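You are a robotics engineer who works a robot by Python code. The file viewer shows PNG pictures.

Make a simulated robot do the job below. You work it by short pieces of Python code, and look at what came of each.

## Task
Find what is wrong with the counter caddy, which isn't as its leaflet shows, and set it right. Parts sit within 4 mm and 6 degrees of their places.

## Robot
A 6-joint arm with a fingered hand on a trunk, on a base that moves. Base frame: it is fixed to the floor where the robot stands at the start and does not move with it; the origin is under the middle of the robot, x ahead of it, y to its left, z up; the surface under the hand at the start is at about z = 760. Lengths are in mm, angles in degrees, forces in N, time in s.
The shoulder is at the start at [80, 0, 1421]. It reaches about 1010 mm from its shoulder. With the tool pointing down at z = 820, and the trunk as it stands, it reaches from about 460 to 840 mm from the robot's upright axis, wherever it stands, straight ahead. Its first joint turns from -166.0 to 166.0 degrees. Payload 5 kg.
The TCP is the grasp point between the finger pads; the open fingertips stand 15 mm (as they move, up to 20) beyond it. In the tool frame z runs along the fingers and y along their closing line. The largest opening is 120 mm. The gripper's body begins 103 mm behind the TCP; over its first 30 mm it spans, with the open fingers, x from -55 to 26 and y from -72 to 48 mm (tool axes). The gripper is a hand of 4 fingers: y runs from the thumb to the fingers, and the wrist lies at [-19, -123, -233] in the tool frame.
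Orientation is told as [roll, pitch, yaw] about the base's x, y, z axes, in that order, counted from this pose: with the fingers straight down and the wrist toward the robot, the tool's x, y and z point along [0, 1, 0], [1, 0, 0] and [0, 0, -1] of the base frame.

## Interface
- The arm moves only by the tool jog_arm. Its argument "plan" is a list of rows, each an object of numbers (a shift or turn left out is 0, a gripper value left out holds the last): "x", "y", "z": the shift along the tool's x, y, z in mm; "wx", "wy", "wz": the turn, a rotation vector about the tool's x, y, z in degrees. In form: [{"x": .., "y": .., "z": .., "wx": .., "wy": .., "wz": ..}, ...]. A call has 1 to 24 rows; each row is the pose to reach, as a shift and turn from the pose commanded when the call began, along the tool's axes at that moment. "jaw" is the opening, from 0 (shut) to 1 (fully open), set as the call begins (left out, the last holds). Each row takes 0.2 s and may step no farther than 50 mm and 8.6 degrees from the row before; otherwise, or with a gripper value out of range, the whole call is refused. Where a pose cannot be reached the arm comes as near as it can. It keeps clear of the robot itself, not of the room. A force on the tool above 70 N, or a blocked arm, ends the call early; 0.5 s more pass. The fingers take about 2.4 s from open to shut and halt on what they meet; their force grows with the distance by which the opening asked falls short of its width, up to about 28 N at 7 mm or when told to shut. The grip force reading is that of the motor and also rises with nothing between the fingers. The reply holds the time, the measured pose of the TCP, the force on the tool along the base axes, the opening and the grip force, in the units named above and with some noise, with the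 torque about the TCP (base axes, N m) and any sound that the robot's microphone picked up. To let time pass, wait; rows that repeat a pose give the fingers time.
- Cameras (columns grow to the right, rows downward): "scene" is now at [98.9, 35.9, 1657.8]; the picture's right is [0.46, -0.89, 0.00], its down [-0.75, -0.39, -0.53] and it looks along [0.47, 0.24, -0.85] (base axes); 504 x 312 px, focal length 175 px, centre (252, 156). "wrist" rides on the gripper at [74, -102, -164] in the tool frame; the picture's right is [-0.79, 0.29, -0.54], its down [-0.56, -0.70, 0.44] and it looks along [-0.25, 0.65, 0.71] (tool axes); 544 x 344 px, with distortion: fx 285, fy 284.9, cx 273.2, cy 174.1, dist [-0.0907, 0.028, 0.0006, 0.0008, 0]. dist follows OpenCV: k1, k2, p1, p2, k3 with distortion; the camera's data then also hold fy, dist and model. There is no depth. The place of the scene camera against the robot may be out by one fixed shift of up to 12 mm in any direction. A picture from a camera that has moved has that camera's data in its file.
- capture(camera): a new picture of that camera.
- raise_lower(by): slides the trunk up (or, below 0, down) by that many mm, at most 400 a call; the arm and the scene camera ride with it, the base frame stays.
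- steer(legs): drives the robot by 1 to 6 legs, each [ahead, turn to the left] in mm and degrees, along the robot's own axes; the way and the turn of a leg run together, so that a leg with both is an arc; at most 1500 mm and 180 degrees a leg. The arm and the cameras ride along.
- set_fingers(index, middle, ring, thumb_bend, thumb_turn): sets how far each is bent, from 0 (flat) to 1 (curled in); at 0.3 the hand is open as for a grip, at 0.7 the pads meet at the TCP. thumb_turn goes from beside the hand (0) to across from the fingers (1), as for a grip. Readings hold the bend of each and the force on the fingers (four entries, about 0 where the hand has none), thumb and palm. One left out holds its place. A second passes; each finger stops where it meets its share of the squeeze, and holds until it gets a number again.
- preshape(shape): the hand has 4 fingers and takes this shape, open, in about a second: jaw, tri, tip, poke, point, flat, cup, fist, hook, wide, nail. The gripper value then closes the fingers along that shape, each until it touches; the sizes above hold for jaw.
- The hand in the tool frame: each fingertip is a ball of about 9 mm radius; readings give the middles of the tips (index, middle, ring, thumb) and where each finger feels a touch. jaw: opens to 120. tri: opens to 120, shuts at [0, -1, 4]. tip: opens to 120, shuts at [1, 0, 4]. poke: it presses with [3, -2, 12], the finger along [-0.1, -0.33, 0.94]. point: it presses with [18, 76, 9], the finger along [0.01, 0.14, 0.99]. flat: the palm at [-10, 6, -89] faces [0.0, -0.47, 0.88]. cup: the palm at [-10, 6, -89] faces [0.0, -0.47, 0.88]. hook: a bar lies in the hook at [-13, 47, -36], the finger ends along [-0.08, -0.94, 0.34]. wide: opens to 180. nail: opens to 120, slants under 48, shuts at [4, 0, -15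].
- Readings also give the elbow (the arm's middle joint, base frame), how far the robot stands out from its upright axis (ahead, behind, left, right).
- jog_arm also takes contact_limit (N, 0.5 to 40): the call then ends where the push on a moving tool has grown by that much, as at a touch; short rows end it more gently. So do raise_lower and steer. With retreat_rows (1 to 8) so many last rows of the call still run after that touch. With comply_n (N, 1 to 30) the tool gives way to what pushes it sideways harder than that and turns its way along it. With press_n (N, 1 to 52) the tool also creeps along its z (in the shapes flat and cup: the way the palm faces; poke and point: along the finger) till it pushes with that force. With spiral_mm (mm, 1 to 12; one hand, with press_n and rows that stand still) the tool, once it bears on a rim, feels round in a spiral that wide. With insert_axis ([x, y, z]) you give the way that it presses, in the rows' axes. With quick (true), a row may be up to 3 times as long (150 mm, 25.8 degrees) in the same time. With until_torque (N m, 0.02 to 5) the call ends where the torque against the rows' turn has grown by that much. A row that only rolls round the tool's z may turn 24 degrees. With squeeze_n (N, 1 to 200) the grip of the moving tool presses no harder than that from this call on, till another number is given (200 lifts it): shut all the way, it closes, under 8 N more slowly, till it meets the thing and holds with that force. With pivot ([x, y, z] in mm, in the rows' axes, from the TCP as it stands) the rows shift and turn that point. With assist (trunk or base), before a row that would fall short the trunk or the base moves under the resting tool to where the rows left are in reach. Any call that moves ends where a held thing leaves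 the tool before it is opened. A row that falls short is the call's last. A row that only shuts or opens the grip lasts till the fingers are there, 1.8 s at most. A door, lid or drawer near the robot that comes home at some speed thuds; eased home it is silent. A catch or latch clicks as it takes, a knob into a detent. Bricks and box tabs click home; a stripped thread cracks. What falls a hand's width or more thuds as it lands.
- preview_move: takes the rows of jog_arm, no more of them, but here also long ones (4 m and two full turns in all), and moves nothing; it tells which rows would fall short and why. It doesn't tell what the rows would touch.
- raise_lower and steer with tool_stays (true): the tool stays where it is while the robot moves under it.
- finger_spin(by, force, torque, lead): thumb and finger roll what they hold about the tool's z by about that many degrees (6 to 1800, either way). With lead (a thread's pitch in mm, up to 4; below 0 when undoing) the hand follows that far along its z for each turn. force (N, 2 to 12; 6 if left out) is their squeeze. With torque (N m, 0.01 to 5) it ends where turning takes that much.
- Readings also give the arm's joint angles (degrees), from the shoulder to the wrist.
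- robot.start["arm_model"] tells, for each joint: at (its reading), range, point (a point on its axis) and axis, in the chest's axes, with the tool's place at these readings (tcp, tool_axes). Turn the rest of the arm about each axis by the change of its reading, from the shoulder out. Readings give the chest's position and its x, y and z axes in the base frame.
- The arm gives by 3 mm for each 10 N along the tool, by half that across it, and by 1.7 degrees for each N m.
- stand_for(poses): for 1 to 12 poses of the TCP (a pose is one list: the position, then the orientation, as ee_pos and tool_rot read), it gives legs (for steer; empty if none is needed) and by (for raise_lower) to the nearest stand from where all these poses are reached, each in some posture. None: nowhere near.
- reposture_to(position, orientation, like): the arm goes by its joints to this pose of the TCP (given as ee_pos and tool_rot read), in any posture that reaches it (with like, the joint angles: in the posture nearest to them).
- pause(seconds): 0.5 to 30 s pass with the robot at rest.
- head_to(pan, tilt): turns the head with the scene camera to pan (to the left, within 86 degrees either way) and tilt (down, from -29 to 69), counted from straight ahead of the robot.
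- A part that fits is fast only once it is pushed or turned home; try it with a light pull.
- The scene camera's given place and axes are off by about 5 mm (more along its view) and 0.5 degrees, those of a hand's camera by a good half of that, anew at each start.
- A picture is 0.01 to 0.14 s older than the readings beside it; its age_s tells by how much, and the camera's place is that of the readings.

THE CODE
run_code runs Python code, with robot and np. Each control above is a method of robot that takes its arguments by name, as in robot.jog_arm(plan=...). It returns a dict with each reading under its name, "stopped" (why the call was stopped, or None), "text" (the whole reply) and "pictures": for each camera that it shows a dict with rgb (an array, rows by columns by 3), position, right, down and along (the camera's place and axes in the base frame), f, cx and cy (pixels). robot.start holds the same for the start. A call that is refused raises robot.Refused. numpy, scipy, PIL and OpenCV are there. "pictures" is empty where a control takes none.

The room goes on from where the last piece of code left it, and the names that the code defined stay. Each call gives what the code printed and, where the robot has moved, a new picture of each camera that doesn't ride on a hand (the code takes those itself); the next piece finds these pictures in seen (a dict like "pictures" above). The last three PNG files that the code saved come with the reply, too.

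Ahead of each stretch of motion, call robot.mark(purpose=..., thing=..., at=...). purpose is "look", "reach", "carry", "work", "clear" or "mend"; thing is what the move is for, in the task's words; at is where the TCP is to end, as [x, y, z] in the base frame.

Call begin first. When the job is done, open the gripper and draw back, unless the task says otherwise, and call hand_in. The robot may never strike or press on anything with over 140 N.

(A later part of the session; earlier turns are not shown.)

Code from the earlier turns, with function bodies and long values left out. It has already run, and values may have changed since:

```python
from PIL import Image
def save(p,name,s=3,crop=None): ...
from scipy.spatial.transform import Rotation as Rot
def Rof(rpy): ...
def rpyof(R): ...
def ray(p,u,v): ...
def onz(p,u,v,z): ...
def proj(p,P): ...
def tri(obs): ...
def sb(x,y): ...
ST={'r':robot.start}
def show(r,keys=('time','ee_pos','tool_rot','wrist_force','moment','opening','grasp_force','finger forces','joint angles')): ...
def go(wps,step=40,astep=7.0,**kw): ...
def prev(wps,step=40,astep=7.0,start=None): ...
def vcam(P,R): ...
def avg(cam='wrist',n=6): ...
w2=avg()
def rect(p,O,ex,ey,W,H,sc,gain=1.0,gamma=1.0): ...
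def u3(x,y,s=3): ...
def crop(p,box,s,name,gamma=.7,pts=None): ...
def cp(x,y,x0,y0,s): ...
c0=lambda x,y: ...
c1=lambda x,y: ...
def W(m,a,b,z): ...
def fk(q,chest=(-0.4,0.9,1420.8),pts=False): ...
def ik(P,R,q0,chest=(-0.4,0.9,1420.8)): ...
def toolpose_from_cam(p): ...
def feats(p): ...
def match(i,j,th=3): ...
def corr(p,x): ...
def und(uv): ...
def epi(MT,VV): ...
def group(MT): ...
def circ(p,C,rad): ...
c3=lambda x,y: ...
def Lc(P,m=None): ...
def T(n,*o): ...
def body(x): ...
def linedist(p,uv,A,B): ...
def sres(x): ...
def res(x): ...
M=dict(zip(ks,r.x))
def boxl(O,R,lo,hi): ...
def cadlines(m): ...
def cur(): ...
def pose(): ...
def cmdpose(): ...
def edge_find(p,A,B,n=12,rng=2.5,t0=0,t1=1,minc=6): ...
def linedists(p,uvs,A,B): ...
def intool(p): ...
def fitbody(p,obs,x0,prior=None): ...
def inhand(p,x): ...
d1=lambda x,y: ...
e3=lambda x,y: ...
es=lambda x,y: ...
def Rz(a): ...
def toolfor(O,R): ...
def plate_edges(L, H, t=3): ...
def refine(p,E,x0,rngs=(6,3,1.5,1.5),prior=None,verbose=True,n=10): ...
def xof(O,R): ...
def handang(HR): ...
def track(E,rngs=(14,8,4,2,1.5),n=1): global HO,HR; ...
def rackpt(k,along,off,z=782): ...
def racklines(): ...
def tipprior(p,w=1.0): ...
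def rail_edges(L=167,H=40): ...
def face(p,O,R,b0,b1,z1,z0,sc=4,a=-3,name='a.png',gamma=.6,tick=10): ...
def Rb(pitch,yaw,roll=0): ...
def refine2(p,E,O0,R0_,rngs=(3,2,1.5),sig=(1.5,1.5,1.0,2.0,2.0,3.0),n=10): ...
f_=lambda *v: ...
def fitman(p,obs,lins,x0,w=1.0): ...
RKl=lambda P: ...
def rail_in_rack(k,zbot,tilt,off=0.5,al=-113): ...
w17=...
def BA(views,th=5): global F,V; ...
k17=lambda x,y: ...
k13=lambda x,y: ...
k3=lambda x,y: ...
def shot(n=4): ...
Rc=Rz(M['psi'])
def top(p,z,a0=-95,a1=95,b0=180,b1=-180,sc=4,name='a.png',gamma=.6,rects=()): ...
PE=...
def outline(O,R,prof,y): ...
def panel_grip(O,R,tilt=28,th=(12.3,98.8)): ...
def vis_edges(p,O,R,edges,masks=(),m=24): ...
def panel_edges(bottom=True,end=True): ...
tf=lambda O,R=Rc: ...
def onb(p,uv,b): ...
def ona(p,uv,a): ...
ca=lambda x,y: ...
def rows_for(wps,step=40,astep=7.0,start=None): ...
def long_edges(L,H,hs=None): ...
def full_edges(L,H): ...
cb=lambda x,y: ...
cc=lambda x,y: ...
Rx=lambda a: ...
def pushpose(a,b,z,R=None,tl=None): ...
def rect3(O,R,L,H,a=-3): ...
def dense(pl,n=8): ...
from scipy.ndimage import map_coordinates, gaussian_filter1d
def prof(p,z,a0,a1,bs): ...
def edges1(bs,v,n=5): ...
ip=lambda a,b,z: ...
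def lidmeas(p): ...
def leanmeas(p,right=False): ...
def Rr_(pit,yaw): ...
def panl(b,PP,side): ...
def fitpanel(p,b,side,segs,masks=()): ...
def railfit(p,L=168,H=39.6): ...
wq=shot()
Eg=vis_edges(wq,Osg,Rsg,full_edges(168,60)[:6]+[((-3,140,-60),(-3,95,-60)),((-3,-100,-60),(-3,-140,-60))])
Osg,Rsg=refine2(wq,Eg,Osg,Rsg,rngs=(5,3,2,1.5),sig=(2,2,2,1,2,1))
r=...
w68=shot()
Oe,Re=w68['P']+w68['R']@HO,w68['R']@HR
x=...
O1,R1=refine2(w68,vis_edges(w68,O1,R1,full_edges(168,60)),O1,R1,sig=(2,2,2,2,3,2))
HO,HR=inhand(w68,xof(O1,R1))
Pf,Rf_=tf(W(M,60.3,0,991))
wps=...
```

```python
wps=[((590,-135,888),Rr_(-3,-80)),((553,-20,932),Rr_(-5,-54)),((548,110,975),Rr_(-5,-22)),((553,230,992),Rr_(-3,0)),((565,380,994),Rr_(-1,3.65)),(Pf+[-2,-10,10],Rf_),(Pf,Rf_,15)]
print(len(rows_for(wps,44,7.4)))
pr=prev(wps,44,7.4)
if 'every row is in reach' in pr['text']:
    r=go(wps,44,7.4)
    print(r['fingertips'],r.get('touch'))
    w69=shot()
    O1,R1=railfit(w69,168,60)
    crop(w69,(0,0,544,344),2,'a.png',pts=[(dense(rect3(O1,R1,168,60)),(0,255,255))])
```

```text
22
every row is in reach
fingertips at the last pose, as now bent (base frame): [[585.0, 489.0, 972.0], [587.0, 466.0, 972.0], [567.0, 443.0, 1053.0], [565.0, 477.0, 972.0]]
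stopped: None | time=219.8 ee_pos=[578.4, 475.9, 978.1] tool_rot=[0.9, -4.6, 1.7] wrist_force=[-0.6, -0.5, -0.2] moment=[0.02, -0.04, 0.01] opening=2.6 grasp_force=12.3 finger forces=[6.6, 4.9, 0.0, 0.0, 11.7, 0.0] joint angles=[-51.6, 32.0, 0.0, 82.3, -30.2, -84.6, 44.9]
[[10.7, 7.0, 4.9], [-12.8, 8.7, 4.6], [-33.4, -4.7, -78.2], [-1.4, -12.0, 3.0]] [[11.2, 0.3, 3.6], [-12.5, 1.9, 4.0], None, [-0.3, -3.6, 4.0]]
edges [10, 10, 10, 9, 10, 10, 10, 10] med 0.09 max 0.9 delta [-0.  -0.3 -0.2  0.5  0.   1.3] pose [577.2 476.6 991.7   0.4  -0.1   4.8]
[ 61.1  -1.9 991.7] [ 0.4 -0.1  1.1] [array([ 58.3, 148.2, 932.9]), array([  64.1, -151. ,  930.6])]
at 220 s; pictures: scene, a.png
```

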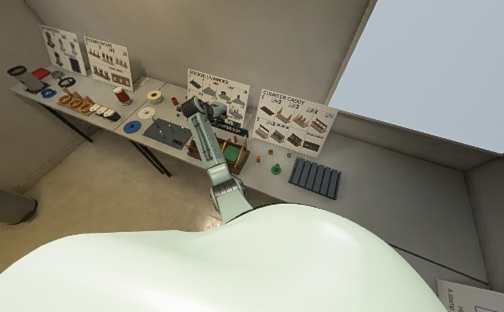

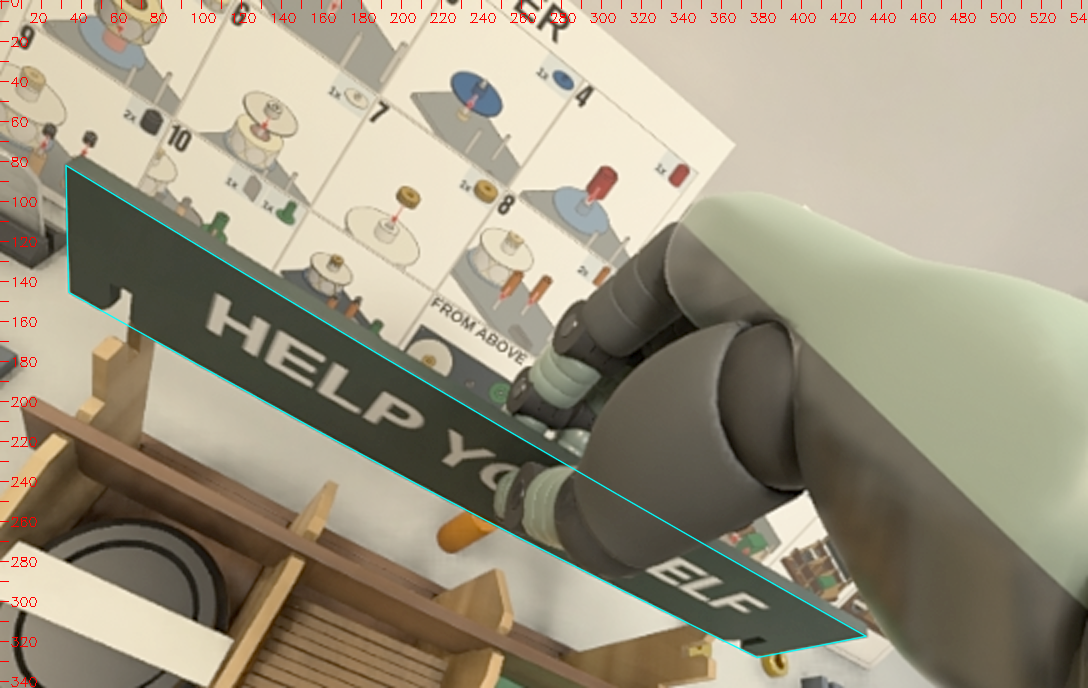

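```python
HO,HR=inhand(w69,xof(O1,R1));print(HO,handang(HR))
def notch(O,R,b,H=60,d=20,a=-3): return np.array([O+R@v for v in [(a,b+6.2,-H),(a,b+3.5,-H+3),(a,b+3.5,-H+d),(a,b-3.5,-H+d),(a,b-3.5,-H+3),(a,b-6.2,-H)]])
def sl(O1,R1): return [(dense(rect3(O1,R1,168,60)),(0,255,255)),(notch(O1,R1,149.6),(0,255,255)),(notch(O1,R1,-149.6),(0,255,255)),(dense(panl(149.6,PE,-3),3),(255,0,255)),(dense(panl(-149.6,PE,3),3),(255,0,255))]
crop(w69,(10,120,120,240),9,'a.png',pts=sl(O1,R1))
crop(w69,(280,280,440,344),7,'b.png',pts=sl(O1,R1))
```

```text
[ -0.3  -0.  -12.6] [-0.2  4.8  3. ]
at 220 s; pictures: a.png, b.png
```

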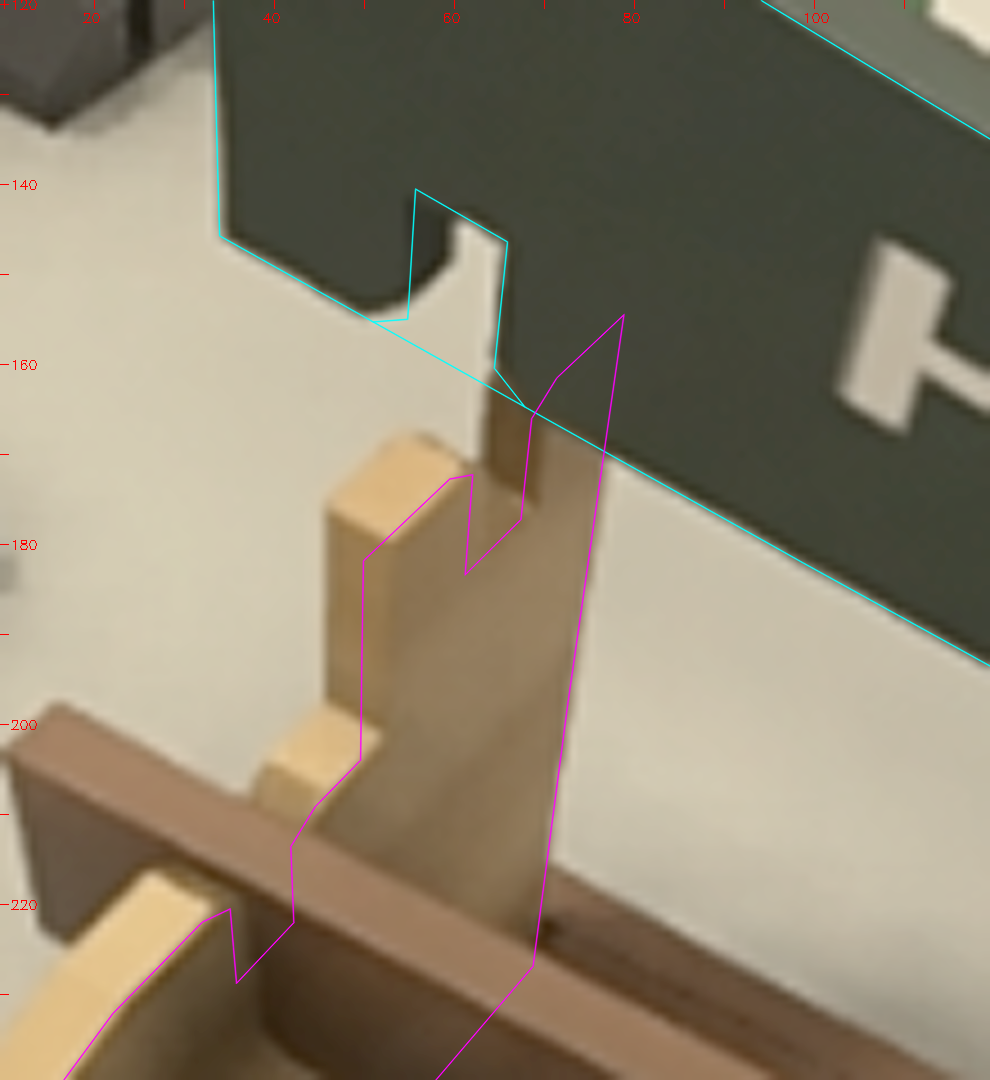

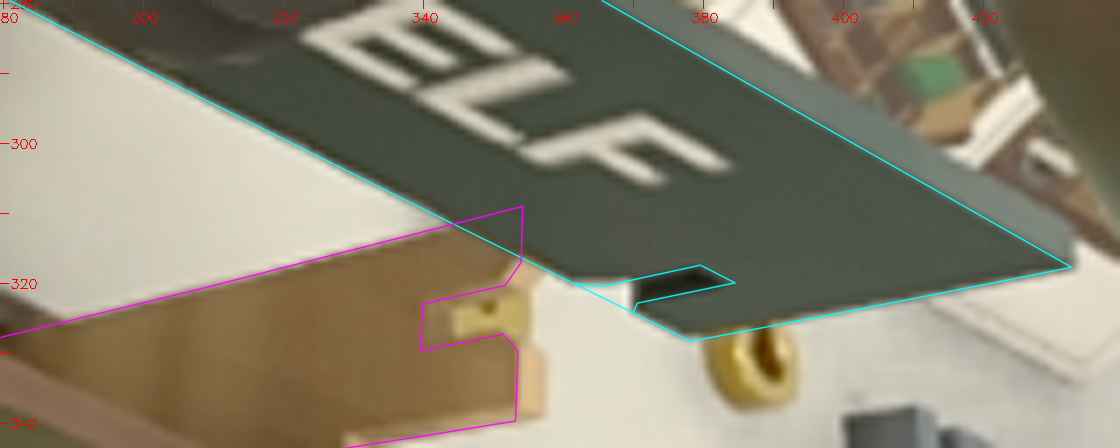

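```python
Pf,Rf_=tf(W(M,61.1,-0.4,983.5),Rc@Rz(-0.54));print(Pf,rpyof(Rf_),cur()[0],cmdpose()[0])
r=go([(Pf,Rf_)],step=4,astep=1.0,contact_limit=4)
w70=shot();O1,R1=railfit(w70,168,60);print(r['fingertips'],r.get('touch'),cmdpose()[0])
crop(w70,(10,110,120,230),9,'a.png',pts=sl(O1,R1))
crop(w70,(280,280,440,344),7,'b.png',pts=sl(O1,R1))
```

```text
[578.1 478.4 970.9] [ 0.4 -4.8  0. ] [578.2 477.1 979.1] [577.  478.  975.8]
stopped: None | time=220.7 ee_pos=[576.7, 480.1, 968.7] tool_rot=[0.3, -4.5, 0.2] wrist_force=[0.2, 0.1, -0.5] moment=[0.0, -0.03, -0.01] opening=1.5 grasp_force=11.6 finger forces=[6.1, 4.7, 0.0, 0.0, 11.0, 0.0] joint angles=[-52.1, 32.5, 0.0, 79.9, -31.4, -84.5, 47.1]
edges [10, 9, 10, 9, 10, 10, 10, 10] med 0.1 max 0.5 delta [-0.7 -0.  -0.2  0.1 -1.4  0.5] pose [576.  480.1 981.1   0.   -1.1   3.9]
[ 60.2   1.8 981.1] [ 0.  -1.1  0.2] [array([ 60.8, 151.4, 921.3]), array([  61.9, -147.8,  921.1])]
[[10.7, 7.0, 4.9], [-12.8, 8.7, 4.6], [-33.4, -4.7, -78.2], [-1.4, -12.0, 3.0]] [[10.2, 1.1, 4.2], [-12.0, 2.0, 3.9], None, [0.5, -3.6, 4.5]] [576.8 479.3 967.7]
at 221 s; pictures: scene, a.png, b.png
```

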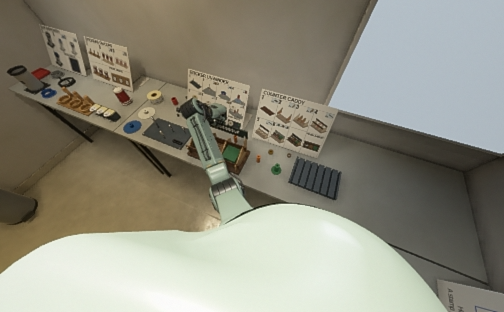

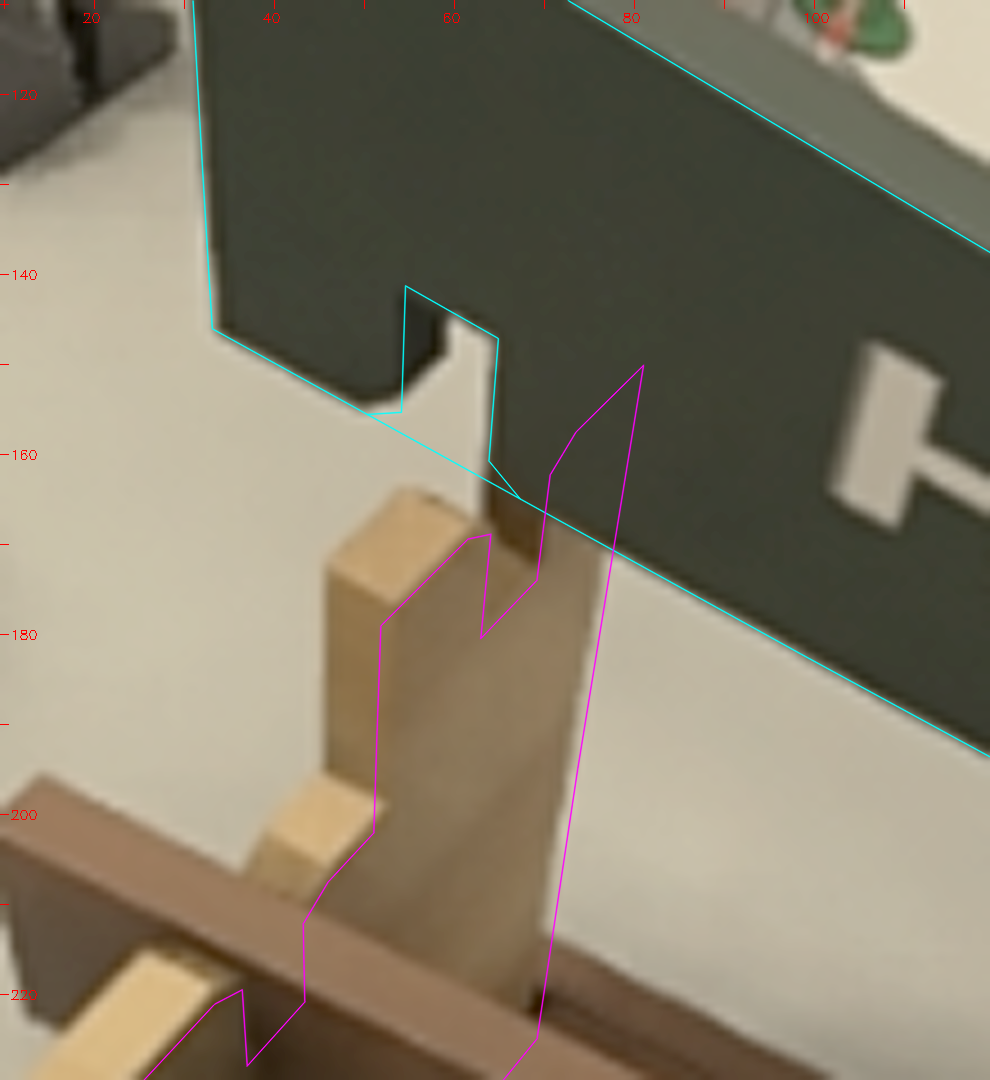

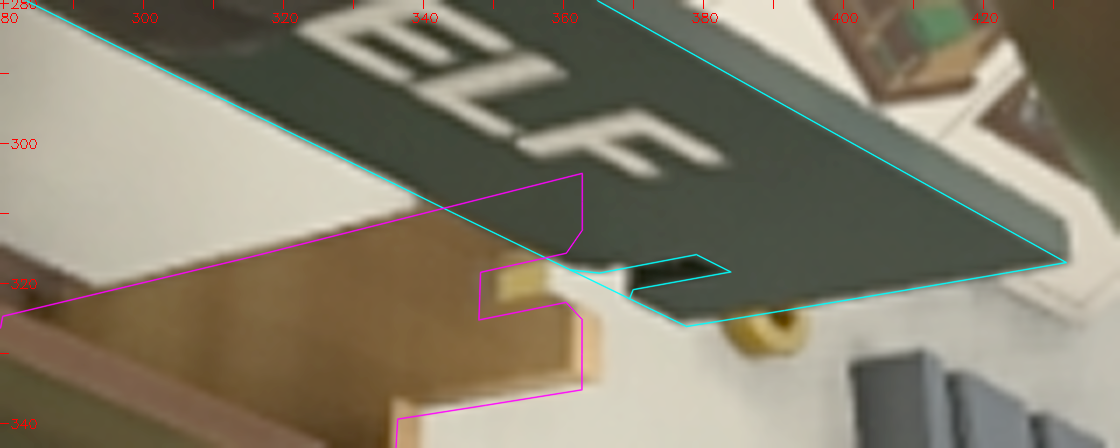

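```python
P,R=cur()
dA=Rc@np.array([0.1,-0.8,0]);R2=Rz(-0.45)@R
r=go([(P+dA+[0,0,-1],R2),(P+dA+[0,0,-44],R2)],step=5,contact_limit=5)
w71=shot();O1,R1=railfit(w71,168,60);print(r['fingertips'],r.get('touch'))
crop(w71,(0,50,160,230),6,'a.png',pts=sl(O1,R1))
crop(w71,(300,250,460,344),7,'b.png',pts=sl(O1,R1))
```

```text
stopped: stopped in row 10: the force on the tool changed by as much as was asked; the commanded pose now lies on the row's line, as far along as the tool got | time=223.1 ee_pos=[576.3, 477.8, 935.1] tool_rot=[0.1, -4.6, -0.3] wrist_force=[1.3, 0.9, -0.5] moment=[0.01, -0.01, 0.0] opening=1.5 grasp_force=12.5 finger forces=[6.8, 5.5, 0.0, 0.0, 10.4, 0.1] joint angles=[-52.1, 31.2, 0.0, 76.3, -32.1, -80.5, 50.0]
edges [2, 7, 3, 1, 3, 7, 2, 10] med 0.41 max 1.5 delta [-0.1 -3.2 -1.6  1.4 -0.8  1.3] pose [577.2 474.2 946.8   1.3  -0.5   4.2]
[ 61.   -4.2 946.8] [ 1.3 -0.5  0.5] [array([ 60.1, 146.7, 890.1]), array([  62.9, -152.5,  883.6])]
[[10.7, 7.0, 4.9], [-12.8, 8.7, 4.6], [-33.4, -4.7, -78.2], [-1.4, -12.0, 3.0]] [[9.9, 1.2, 4.4], [-12.5, 1.9, 4.5], None, [-0.9, -3.8, 4.2]]
at 223 s; pictures: scene, a.png, b.png
```

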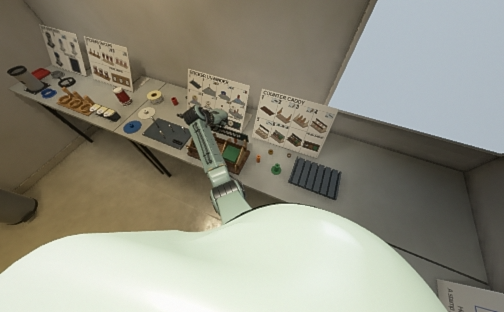

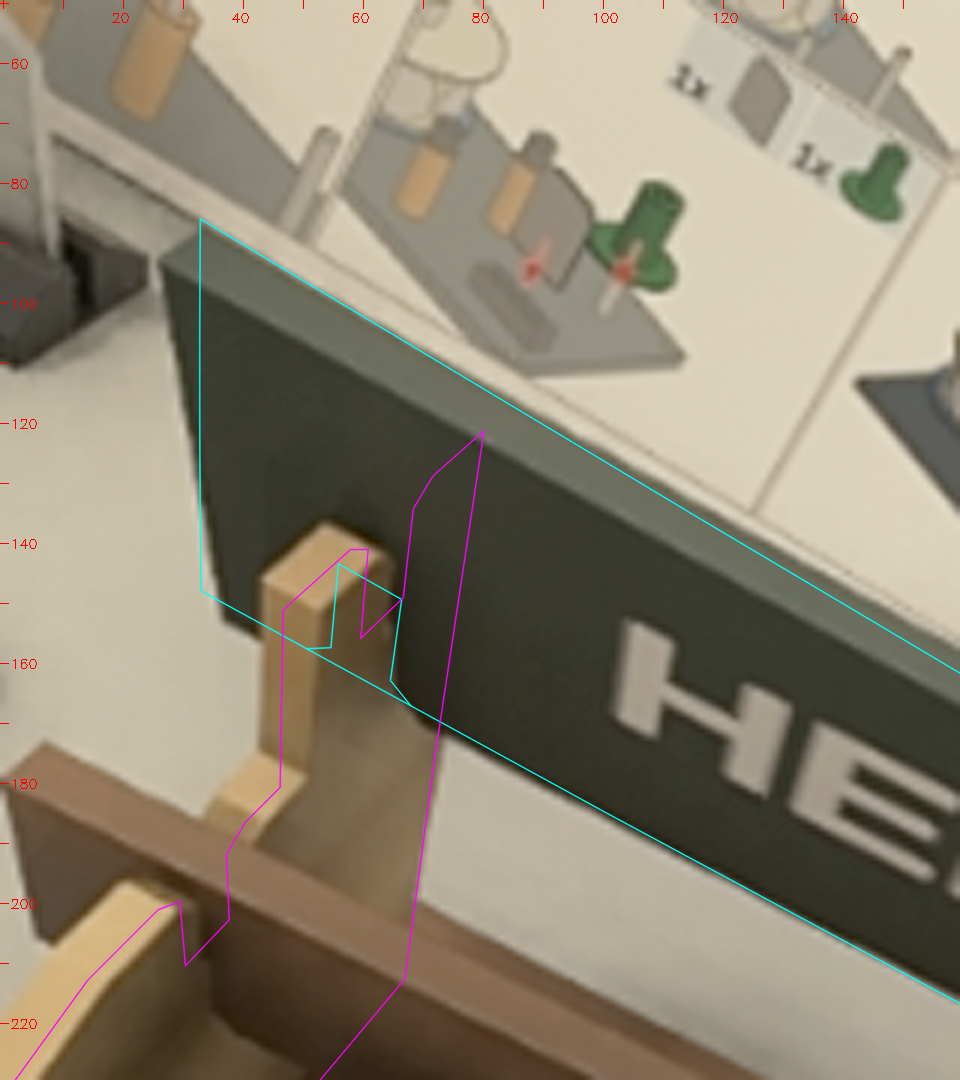

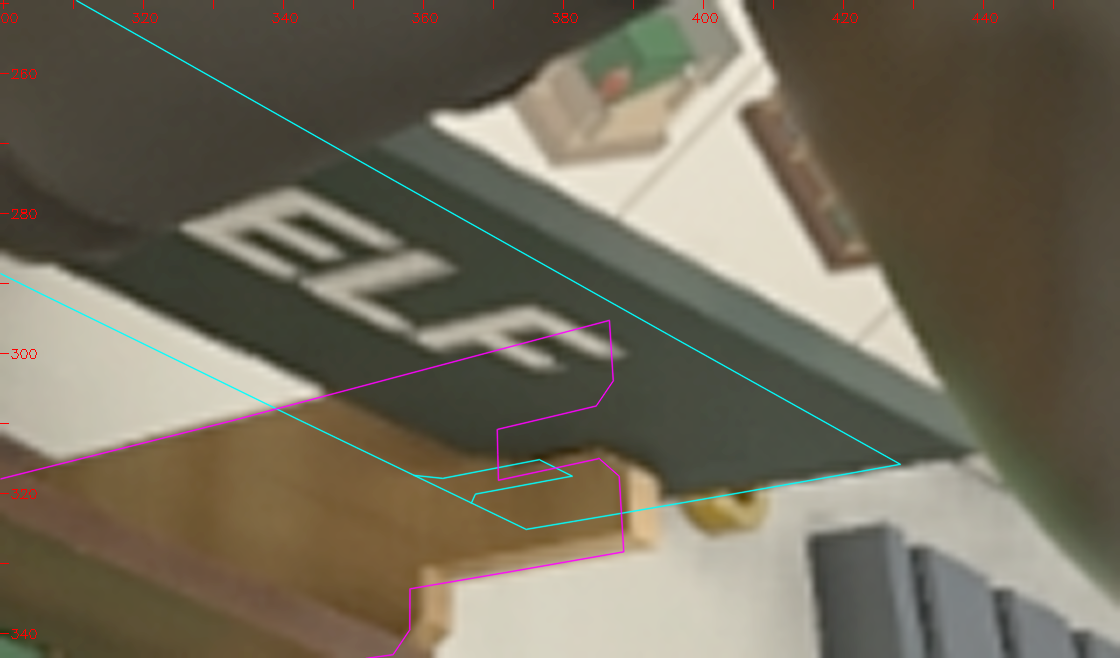

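```python
Oe,Re=w71['P']+w71['R']@HO,w71['R']@HR
x=fitbody(w71,[((26,92.5),(-3,168,0)),((33.5,87.3),(3,168,0)),((36.7,152.5),(-3,168,-60)),((438.5,314.5),(-3,-168,0))],xof(Oe,Re@Rx(-3)),prior=lambda O,R:(R.T@(O-Oe))*[.3,.1,.3])
O1,R1=body(x)
O1,R1=refine2(w71,vis_edges(w71,O1,R1,full_edges(168,60)),O1,R1,sig=(2,2,2,2,3,2))
print(Lc(O1),Rot.from_matrix(Rc.T@R1).as_rotvec(degrees=True),[Lc(O1+R1@[0,b,z]) for b in (149.6,-149.6) for z in (-60,-40)])
crop(w71,(0,50,160,230),6,'a.png',pts=sl(O1,R1))
crop(w71,(300,250,460,344),7,'b.png',pts=sl(O1,R1))
print(cur()[0],cmdpose()[0])
```

```text
fit [576.7 481.9 947.1  -3.7  -2.3   2.9] res [-0.3  0.3  0.5  0.  -0.3 -0.4  0.1 -0.  -0.1  0.5 -0.3]
edges [10, 10, 10, 9, 10, 9, 10, 10] med 0.11 max 0.6 delta [-0.7 -2.9  1.1  0.9 -0.5  0.7] pose [576.1 479.  948.3  -2.8  -2.8   3.7]
[ 60.2   0.7 948.3] [-2.8 -2.8 -0. ] [array([ 63.4, 147.2, 881.2]), array([ 62.4, 148.2, 901.2]), array([  62.9, -151.6,  895.6]), array([  61.9, -150.7,  915.6])]
[578.1 477.7 935.9] [577.1 478.3 935.2]
at 223 s; pictures: scene, a.png, b.png
```

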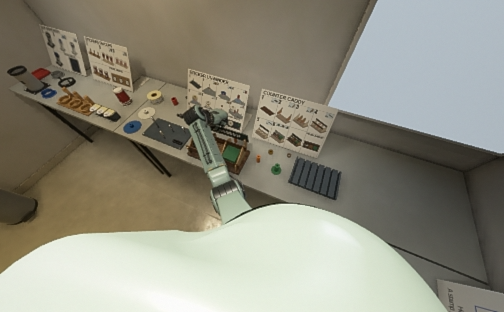

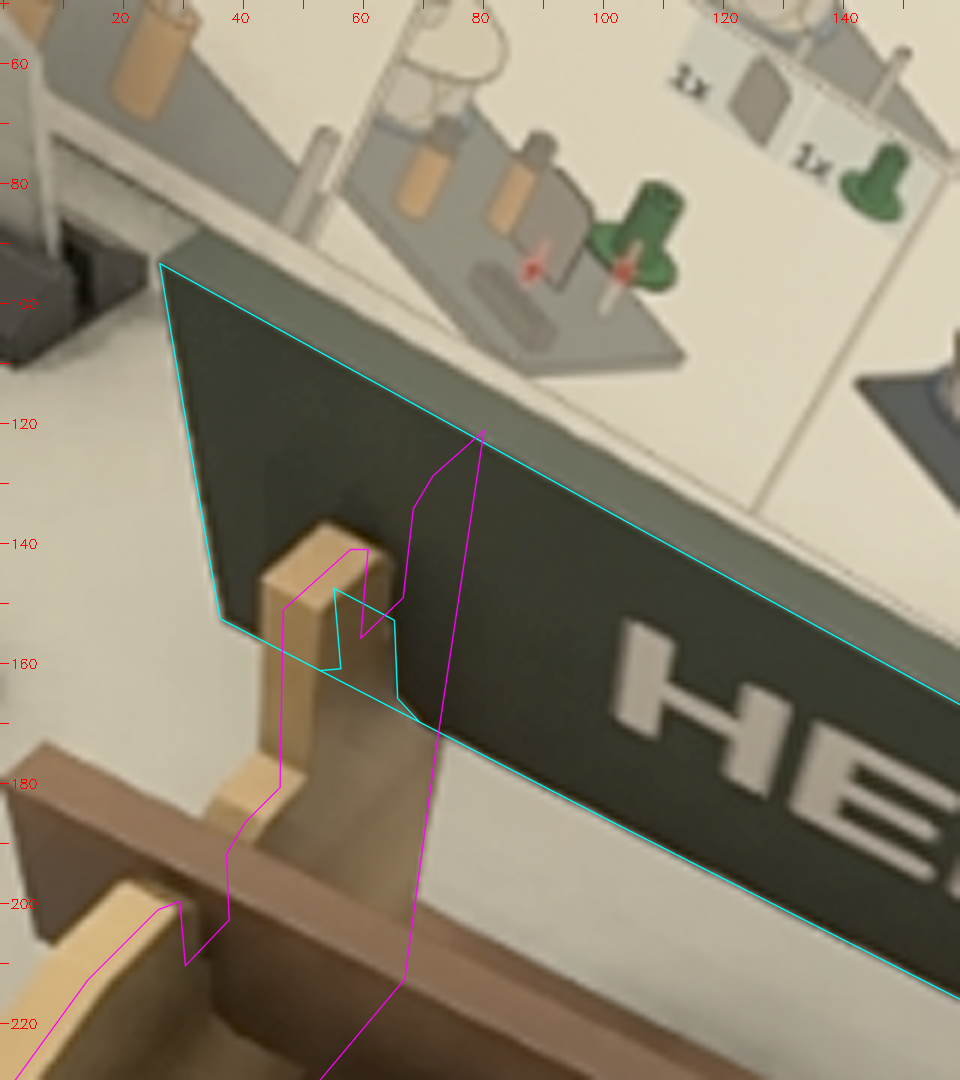

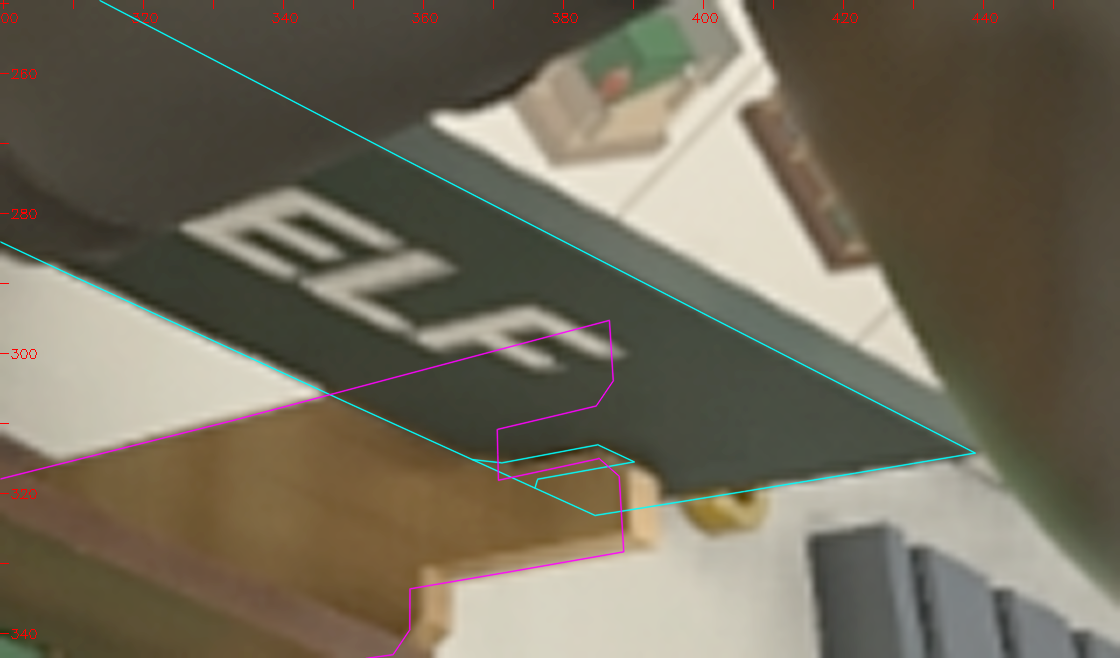

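```python
P,R=cur()
def rotc(rx,ry): return Rc@Rot.from_rotvec([rx,ry,0],degrees=True).as_matrix()@Rc.T
wps=[(P+Rc@[0.8,1.8,0],rotc(0.8,1.5)@R),(P+Rc@[1.0,1.6,-4],rotc(2.0,2.2)@R),(P+Rc@[1.0,0.3,-10.5],rotc(2.8,2.2)@R)]
r=go(wps,step=2.5,astep=1.0,contact_limit=7)
w72=shot();print(r['fingertips'],r.get('touch'))
HO,HR=inhand(w71,xof(O1,R1))
O1,R1=railfit(w72,168,60)
crop(w72,(0,50,160,230),6,'a.png',pts=sl(O1,R1))
crop(w72,(300,250,460,344),7,'b.png',pts=sl(O1,R1))
```

```text
stopped: None | time=224.9 ee_pos=[577.8, 478.9, 926.3] tool_rot=[2.8, -2.1, -0.4] wrist_force=[-0.3, -0.3, -1.8] moment=[-0.02, 0.0, -0.04] opening=1.3 grasp_force=13.0 finger forces=[7.0, 4.2, 0.0, 0.0, 11.2, 0.1] joint angles=[-50.7, 31.0, 0.0, 75.9, -28.3, -79.4, 50.3]
[[10.7, 7.0, 4.9], [-12.8, 8.7, 4.6], [-33.4, -4.7, -78.2], [0.0, -11.8, 2.8]] [[10.7, 0.9, 3.8], [-12.3, 2.2, 4.0], None, [-0.1, -5.3, 3.7]]
edges [10, 9, 10, 9, 10, 6, 10, 10] med 0.1 max 0.6 delta [-0.2 -0.3  0.4 -0.1  0.3  0.1] pose [578.2 478.9 940.1  -0.2  -0.2   3.9]
[ 62.3   0.4 940.1] [-0.2 -0.2  0.2] [array([ 62. , 149.8, 879.7]), array([  63.1, -149.4,  880.6])]
at 225 s; pictures: scene, a.png, b.png
```

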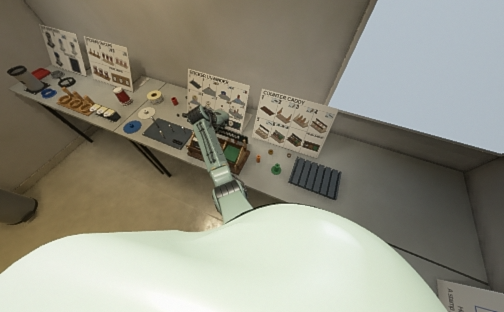

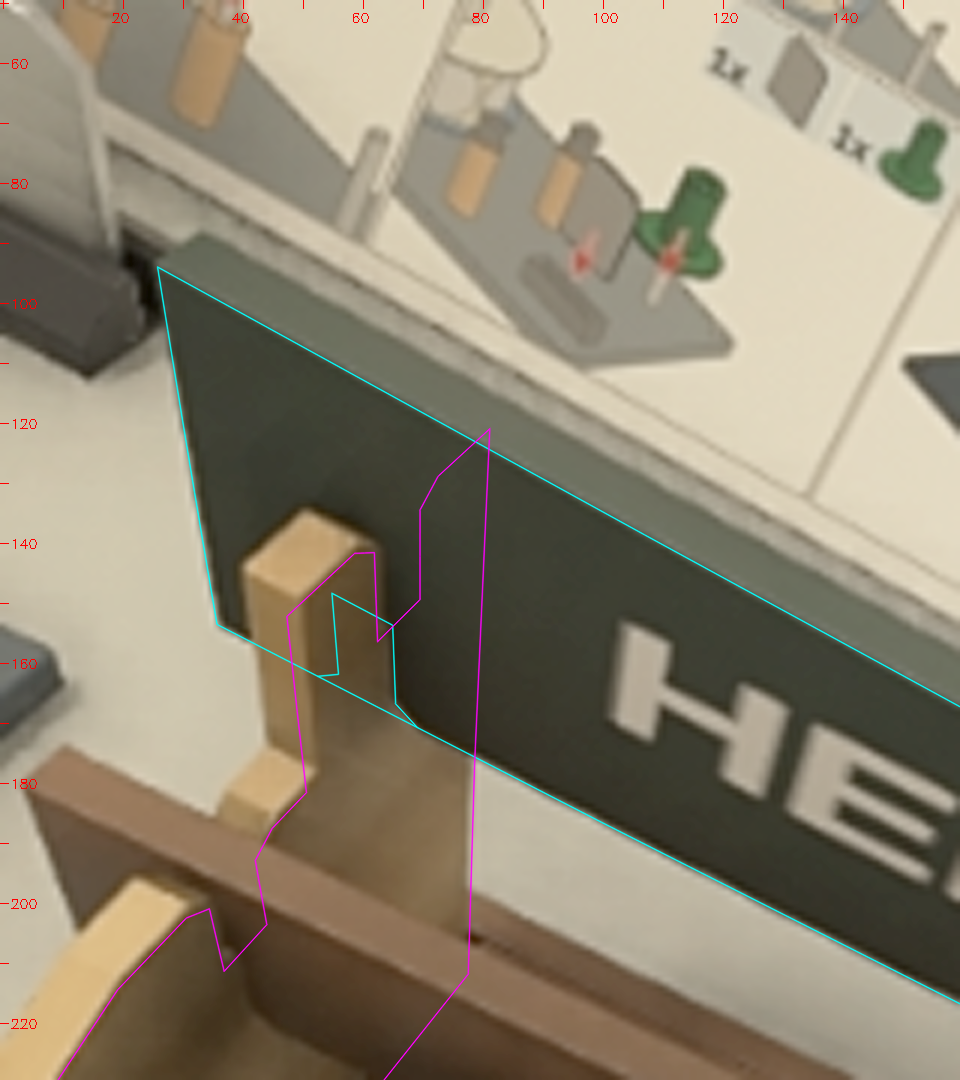

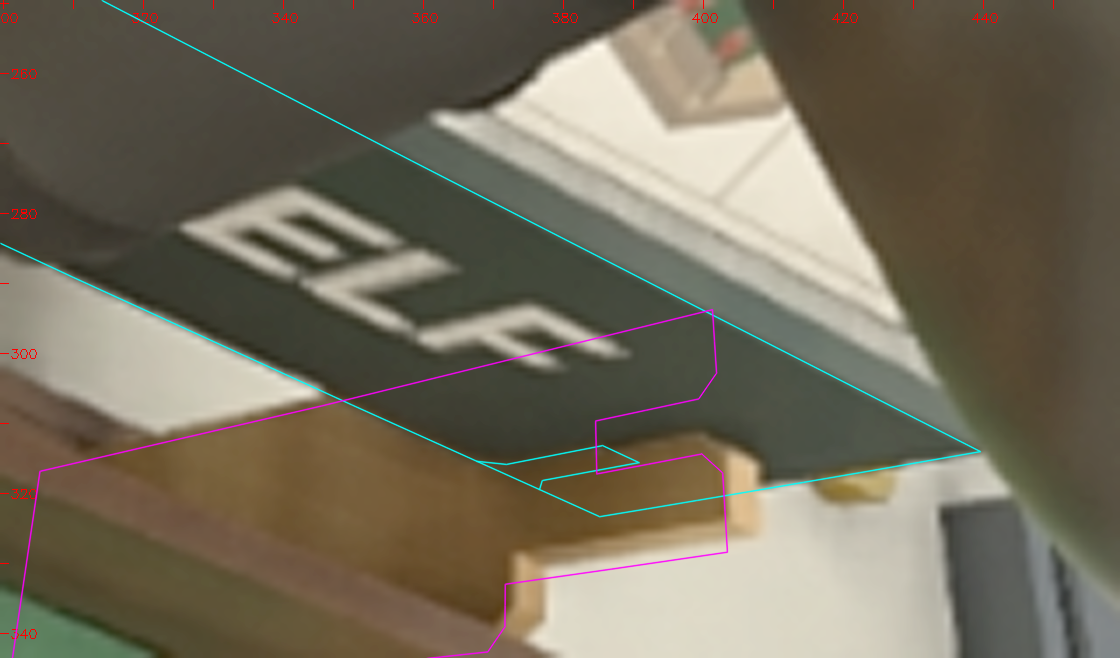

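```python
P,R=cur()
r=go([(P+Rc@[-0.6,0,-3.5],R)],step=1.2,contact_limit=4)
w73=shot();O1,R1=railfit(w73,168,60)
if O1[2]<940.3:
    P,R=cur()
    robot.mark(purpose='clear',thing='sign',at=[float(v) for v in P+[-4,0,45]])
    r=go([(P+[0,0,0.5],R),(P+[0,0,20],R),(P+[-4,0,46],R)],step=30,jaw=0.24)
    w74=shot()
    O_=W(M,60.3,0,939);Of,Rf=refine2(w74,vis_edges(w74,O_,Rc,full_edges(168,60)),O_,Rc,rngs=(4,3,2,1.5));print(Lc(Of),Rot.from_matrix(Rc.T@Rf).as_rotvec(degrees=True))
    crop(w74,(0,0,544,344),2,'a.png',pts=[(dense(rect3(O_,Rc,168,60)),(0,255,255))])
```

```text
stopped: stopped in row 3: the force on the tool changed by as much as was asked; the commanded pose now lies on the row's line, as far along as the tool got | time=226.1 ee_pos=[578.1, 479.2, 926.2] tool_rot=[2.8, -2.1, -0.4] wrist_force=[0.9, -0.1, 0.5] moment=[-0.01, -0.01, -0.05] opening=1.6 grasp_force=12.1 finger forces=[7.6, 4.6, 0.0, 0.1, 11.5, 0.0] joint angles=[-50.8, 31.1, 0.0, 75.7, -28.4, -79.4, 50.4]
edges [10, 9, 10, 9, 10, 6, 10, 10] med 0.1 max 0.8 delta [-0.1 -0.2  0.5 -0.1  0.4  0.1] pose [576.  479.9 940.6  -0.1  -0.1   3.7]
[ 60.2   1.5 940.6] [-0.1 -0.1  0. ] [array([ 60.2, 151. , 880.4]), array([  60.4, -148.2,  880.8])]
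at 226 s; pictures: scene
```

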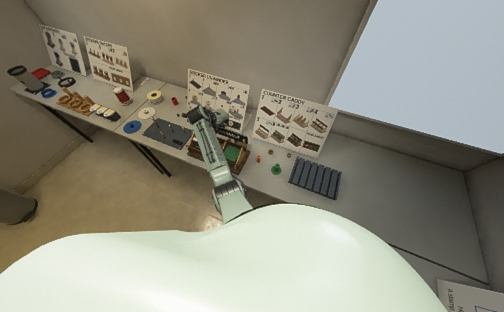

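```python
P,R=cur()
robot.mark(purpose='clear',thing='sign',at=[float(v) for v in P+[-4,0,46]])
r=go([(P+[0,0,0.5],R),(P+[0,0,20],R),(P+[-4,0,46],R)],step=30,jaw=0.24)
w74=shot()
O_=W(M,60.3,0,939);Of,Rf=refine2(w74,vis_edges(w74,O_,Rc,full_edges(168,60)),O_,Rc,rngs=(4,3,2,1.5));print(Lc(Of),Rot.from_matrix(Rc.T@Rf).as_rotvec(degrees=True))
crop(w74,(0,0,544,344),2,'a.png',pts=[(dense(rect3(O_,Rc,168,60)),(0,255,255))])
O2=W(M,32.8,0,883);Of2,Rf2=refine2(w74,vis_edges(w74,O2,Rc,full_edges(168,39.6)[:6]),O2,Rc);print(Lc(Of2),Rot.from_matrix(Rc.T@Rf2).as_rotvec(degrees=True))
for nm in ('w3','w4'):
    p=globals()[nm];Of3,Rf3=refine2(p,vis_edges(p,O_,Rc,full_edges(168,60)),O_,Rc,rngs=(4,3,2,1.5));print(nm,Lc(Of3),Rot.from_matrix(Rc.T@Rf3).as_rotvec(degrees=True))
```

```text
stopped: None | time=228.4 ee_pos=[572.4, 480.0, 970.6] tool_rot=[2.9, -2.2, -0.2] wrist_force=[-0.3, 0.1, 0.5] moment=[0.04, -0.02, 0.01] opening=27.6 grasp_force=0.1 finger forces=[0.0, 0.0, 0.0, 0.1, 0.1, 0.1] joint angles=[-51.3, 32.1, 0.0, 81.6, -28.1, -85.5, 47.6]
edges [10, 10, 10, 10, 10, 7, 10, 10] med 0.1 max 0.5 delta [ 1.8  0.3 -0.1 -0.1  0.4  0.3] pose [578.  478.7 938.9  -0.1   0.4   3.9]
[ 62.1   0.3 938.9] [-0.1  0.4  0.3]
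edges [8, 7, 10, 10, 10] med 0.05 max 0.5 delta [ 0.9  0.   0.1 -0.5  0.2  0. ] pose [549.7 476.7 883.1  -0.5   0.2   3.7]
[ 33.7   0.  883.1] [-0.5  0.2  0. ]
edges [4, 10, 0, 10, 10, 1] med 0.44 max 1.4 delta [ 2.3  0.   0.4  0.3 -1.3  0.3] pose [578.5 478.5 939.4   0.3  -1.3   4. ]
w3 [ 62.6   0.  939.4] [ 0.3 -1.3  0.3]
edges [4, 9, 0, 8, 0, 8, 3] med 0.62 max 1.3 delta [ 0.1  0.  -0.1  1.6 -1.2  1.8] pose [576.3 478.4 938.9   1.6  -1.2   5.4]
w4 [ 60.4   0.  938.9] [ 1.6 -1.2  1.8]
at 228 s; pictures: scene, a.png
```

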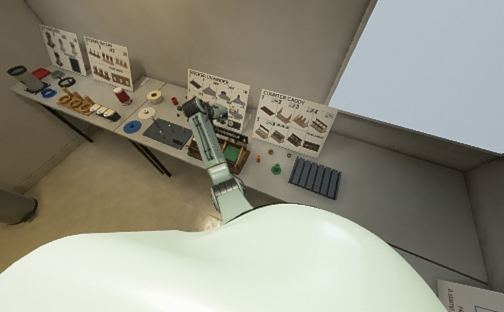

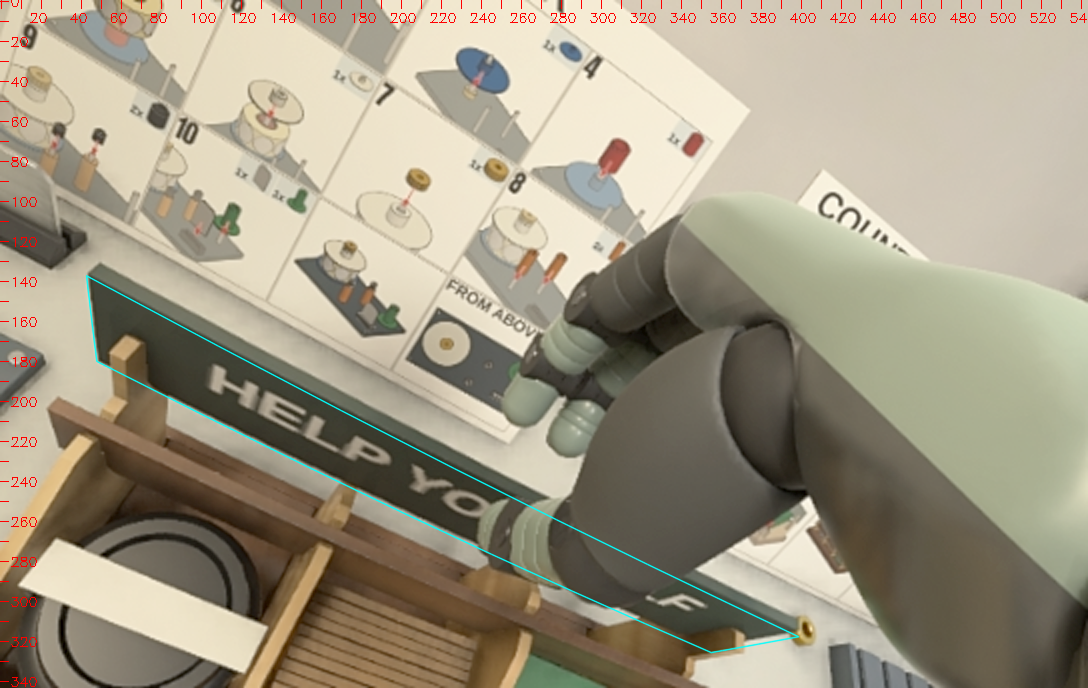

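```python
P,R=cur()
Pe=W(M,-95,-85,985);Re_=Rof([0,-3,3])
robot.mark(purpose='clear',thing='counter caddy',at=[float(v) for v in Pe])
wps=[(P+[-30,-15,14],R),(Pe,Re_)]
pr=prev(wps,25)
if 'every row is in reach' in pr['text']:
    r=go(wps,25,jaw=1.0)
w75=shot(8);crop(w75,(0,0,544,344),2,'a.png')
top(w75,845,a0=-90,a1=90,b0=185,b1=-185,sc=3.5,name='b.png',rects=[(-55.3,24.7,-42.5,42.5)])
```

```text
every row is in reach
fingertips at the last pose, as now bent (base frame): [[450.0, 395.0, 981.0], [451.0, 373.0, 981.0], [417.0, 349.0, 1051.0], [403.0, 381.0, 980.0]]
stopped: None | time=230.4 ee_pos=[426.5, 381.9, 986.6] tool_rot=[0.4, -3.0, 2.8] wrist_force=[0.7, -1.4, -0.2] moment=[-0.01, 0.02, 0.02] opening=112.9 grasp_force=0.1 finger forces=[0.0, 0.0, 0.0, 0.0, 0.0, 0.1] joint angles=[-58.9, 12.1, 0.0, 116.4, -32.7, -101.1, 41.7]
at 235 s; pictures: scene, a.png, b.png
```

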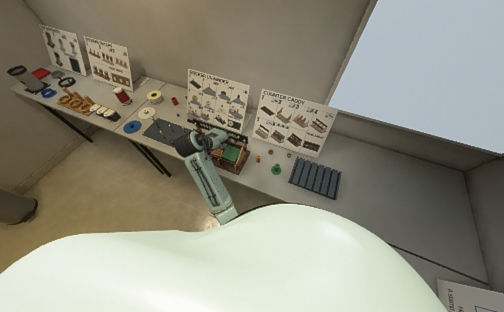

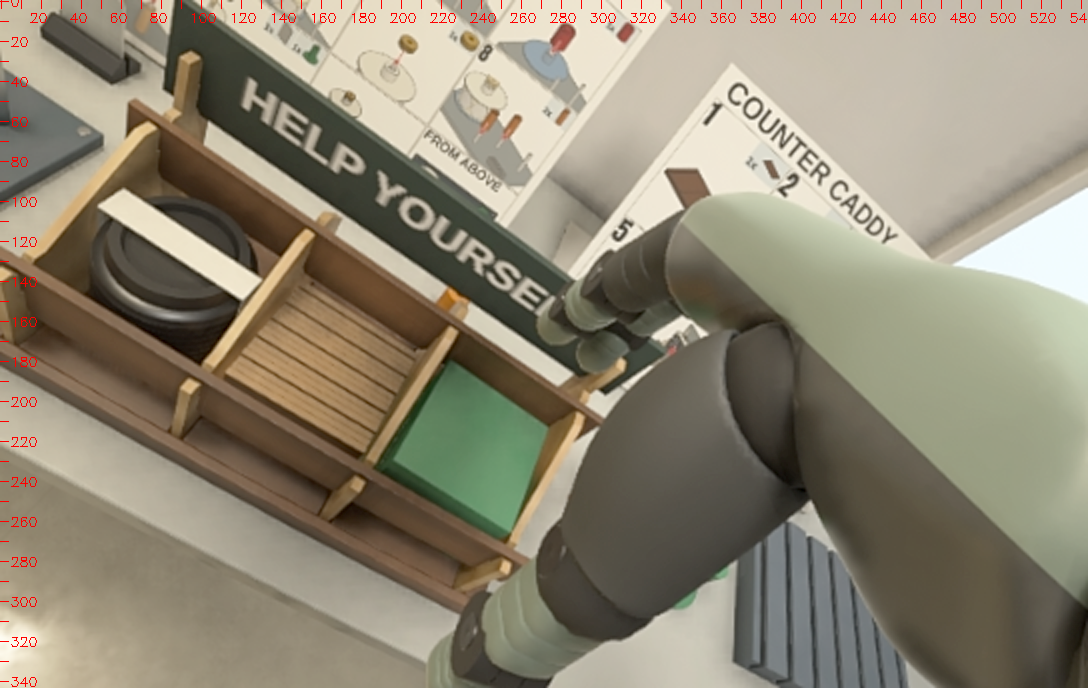

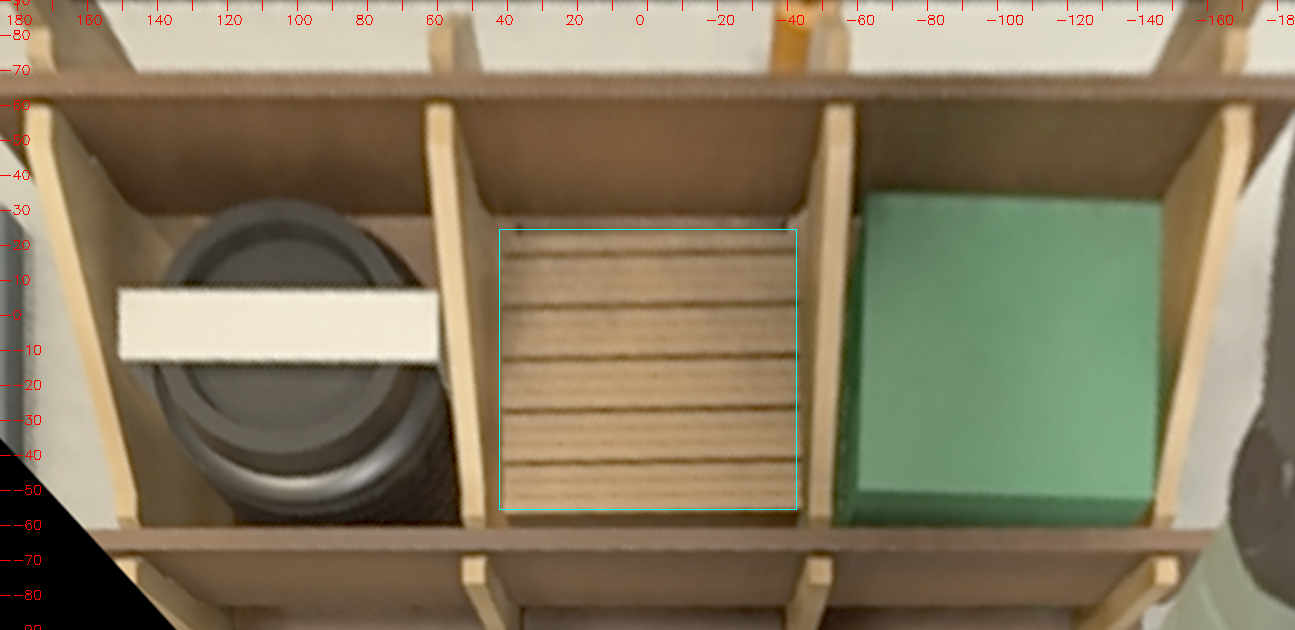

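```python
p=w75
for nm,O_,H in (('front rail',W(M,-62,0,844),39.6),('back rail',W(M,32.8,0,883),39.6),('sign',W(M,60.3,0,939),60)):
    mk=[[(268,150),(340,108),(400,160),(290,240),(268,270),(210,344),(544,344),(544,100),(340,95)]]
    Of,Rf=refine2(p,vis_edges(p,O_,Rc,full_edges(168,H),masks=mk),O_,Rc);print(nm,Lc(Of),Rot.from_matrix(Rc.T@Rf).as_rotvec(degrees=True))
for b in (149.6,49.8,-49.8,-149.6):
    bs=np.arange(b-9,b+9,.1);print('panel',b,edges1(bs,prof(p,842,-73,-69,bs),2),'|',edges1(bs,prof(p,882.8,19,25,bs),2))
lidmeas(p)
ims=[]
for q in (w17,p):
    top(q,859,a0=-75,a1=45,b0=-40,b1=-165,sc=5,name='a.png',rects=[(-55.3,24.7,-140.2,-59.2)]);ims.append(np.array(Image.open('a.png')))
Image.fromarray(np.concatenate(ims,1)).save('a.png')
for b in (-70,-130):
    aa=np.arange(-65,35,.1);v=np.stack([map_coordinates(p['rgb'][...,c].astype(float),proj(p,np.array([W(M,a,b,859) for a in aa]))[:,::-1].T,order=1) for c in range(3)],1);print('sugar a',edges1(aa,v,3))
for a0,a1 in ((-50,-42),(12,20)):
    bs=np.arange(-146,-54,.1);print('sugar b',edges1(bs,prof(p,859,a0,a1,bs),5))
crop(w2,(0,0,544,344),2,'b.png')
```

```text
edges [10, 10, 9, 10, 10, 4] med 0.06 max 0.3 delta [-1.3  0.  -0.2  0.3 -0.5  0.1] pose [452.9 470.5 843.8   0.3  -0.5   3.7]
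front rail [-63.3   0.  843.8] [ 0.3 -0.5  0.1]
edges [10, 10, 10, 9, 8, 1, 9] med 0.06 max 1.1 delta [-0.7 -0.2 -0.5  0.5 -0.8  0.3] pose [548.1 476.3 882.5   0.5  -0.8   4. ]
back rail [ 32.1  -0.2 882.5] [ 0.5 -0.8  0.3]
edges [9, 9, 10, 10, 10, 10, 10] med 0.07 max 0.8 delta [-0.2  0.1  0.4  0.1  0.8  0.1] pose [576.  478.5 939.4   0.1   0.8   3.8]
sign [ 60.1   0.1 939.4] [0.1 0.8 0.1]
panel 149.6 147.9(+56) 152.6(-41) | 147.7(+58) 153.8(-69)
panel 49.8 47.4(+63) 53.5(-62) | 47.4(+54) 53.6(-60)
panel -49.8 -52.7(+47) -45.6(-26) | -52.5(+50) -45.9(-40)
panel -149.6 -152.5(+54) -146.7(-43) | -152.0(+42) -145.6(-41)
right 37.8(-7) 43.7(+7) 47.6(+55) 53.4(-63) 55.4(+76) | left 140.4(-91) 147.4(+39)
  band a at b 70 -25.4(+83) -7.0(-77)
  band a at b 99 -25.3(+85) -6.9(-82)
  band a at b 128 -25.3(+85) -6.8(-79)
sugar a -57.6(+23) 23.4(-16)
sugar a -59.5(+24) 21.0(-20)
sugar b -141.4(-49) -138.5(+29) -58.1(-26)
sugar b -140.2(+10) -60.3(-12) -55.0(+46)
at 235 s; pictures: a.png, b.png
```

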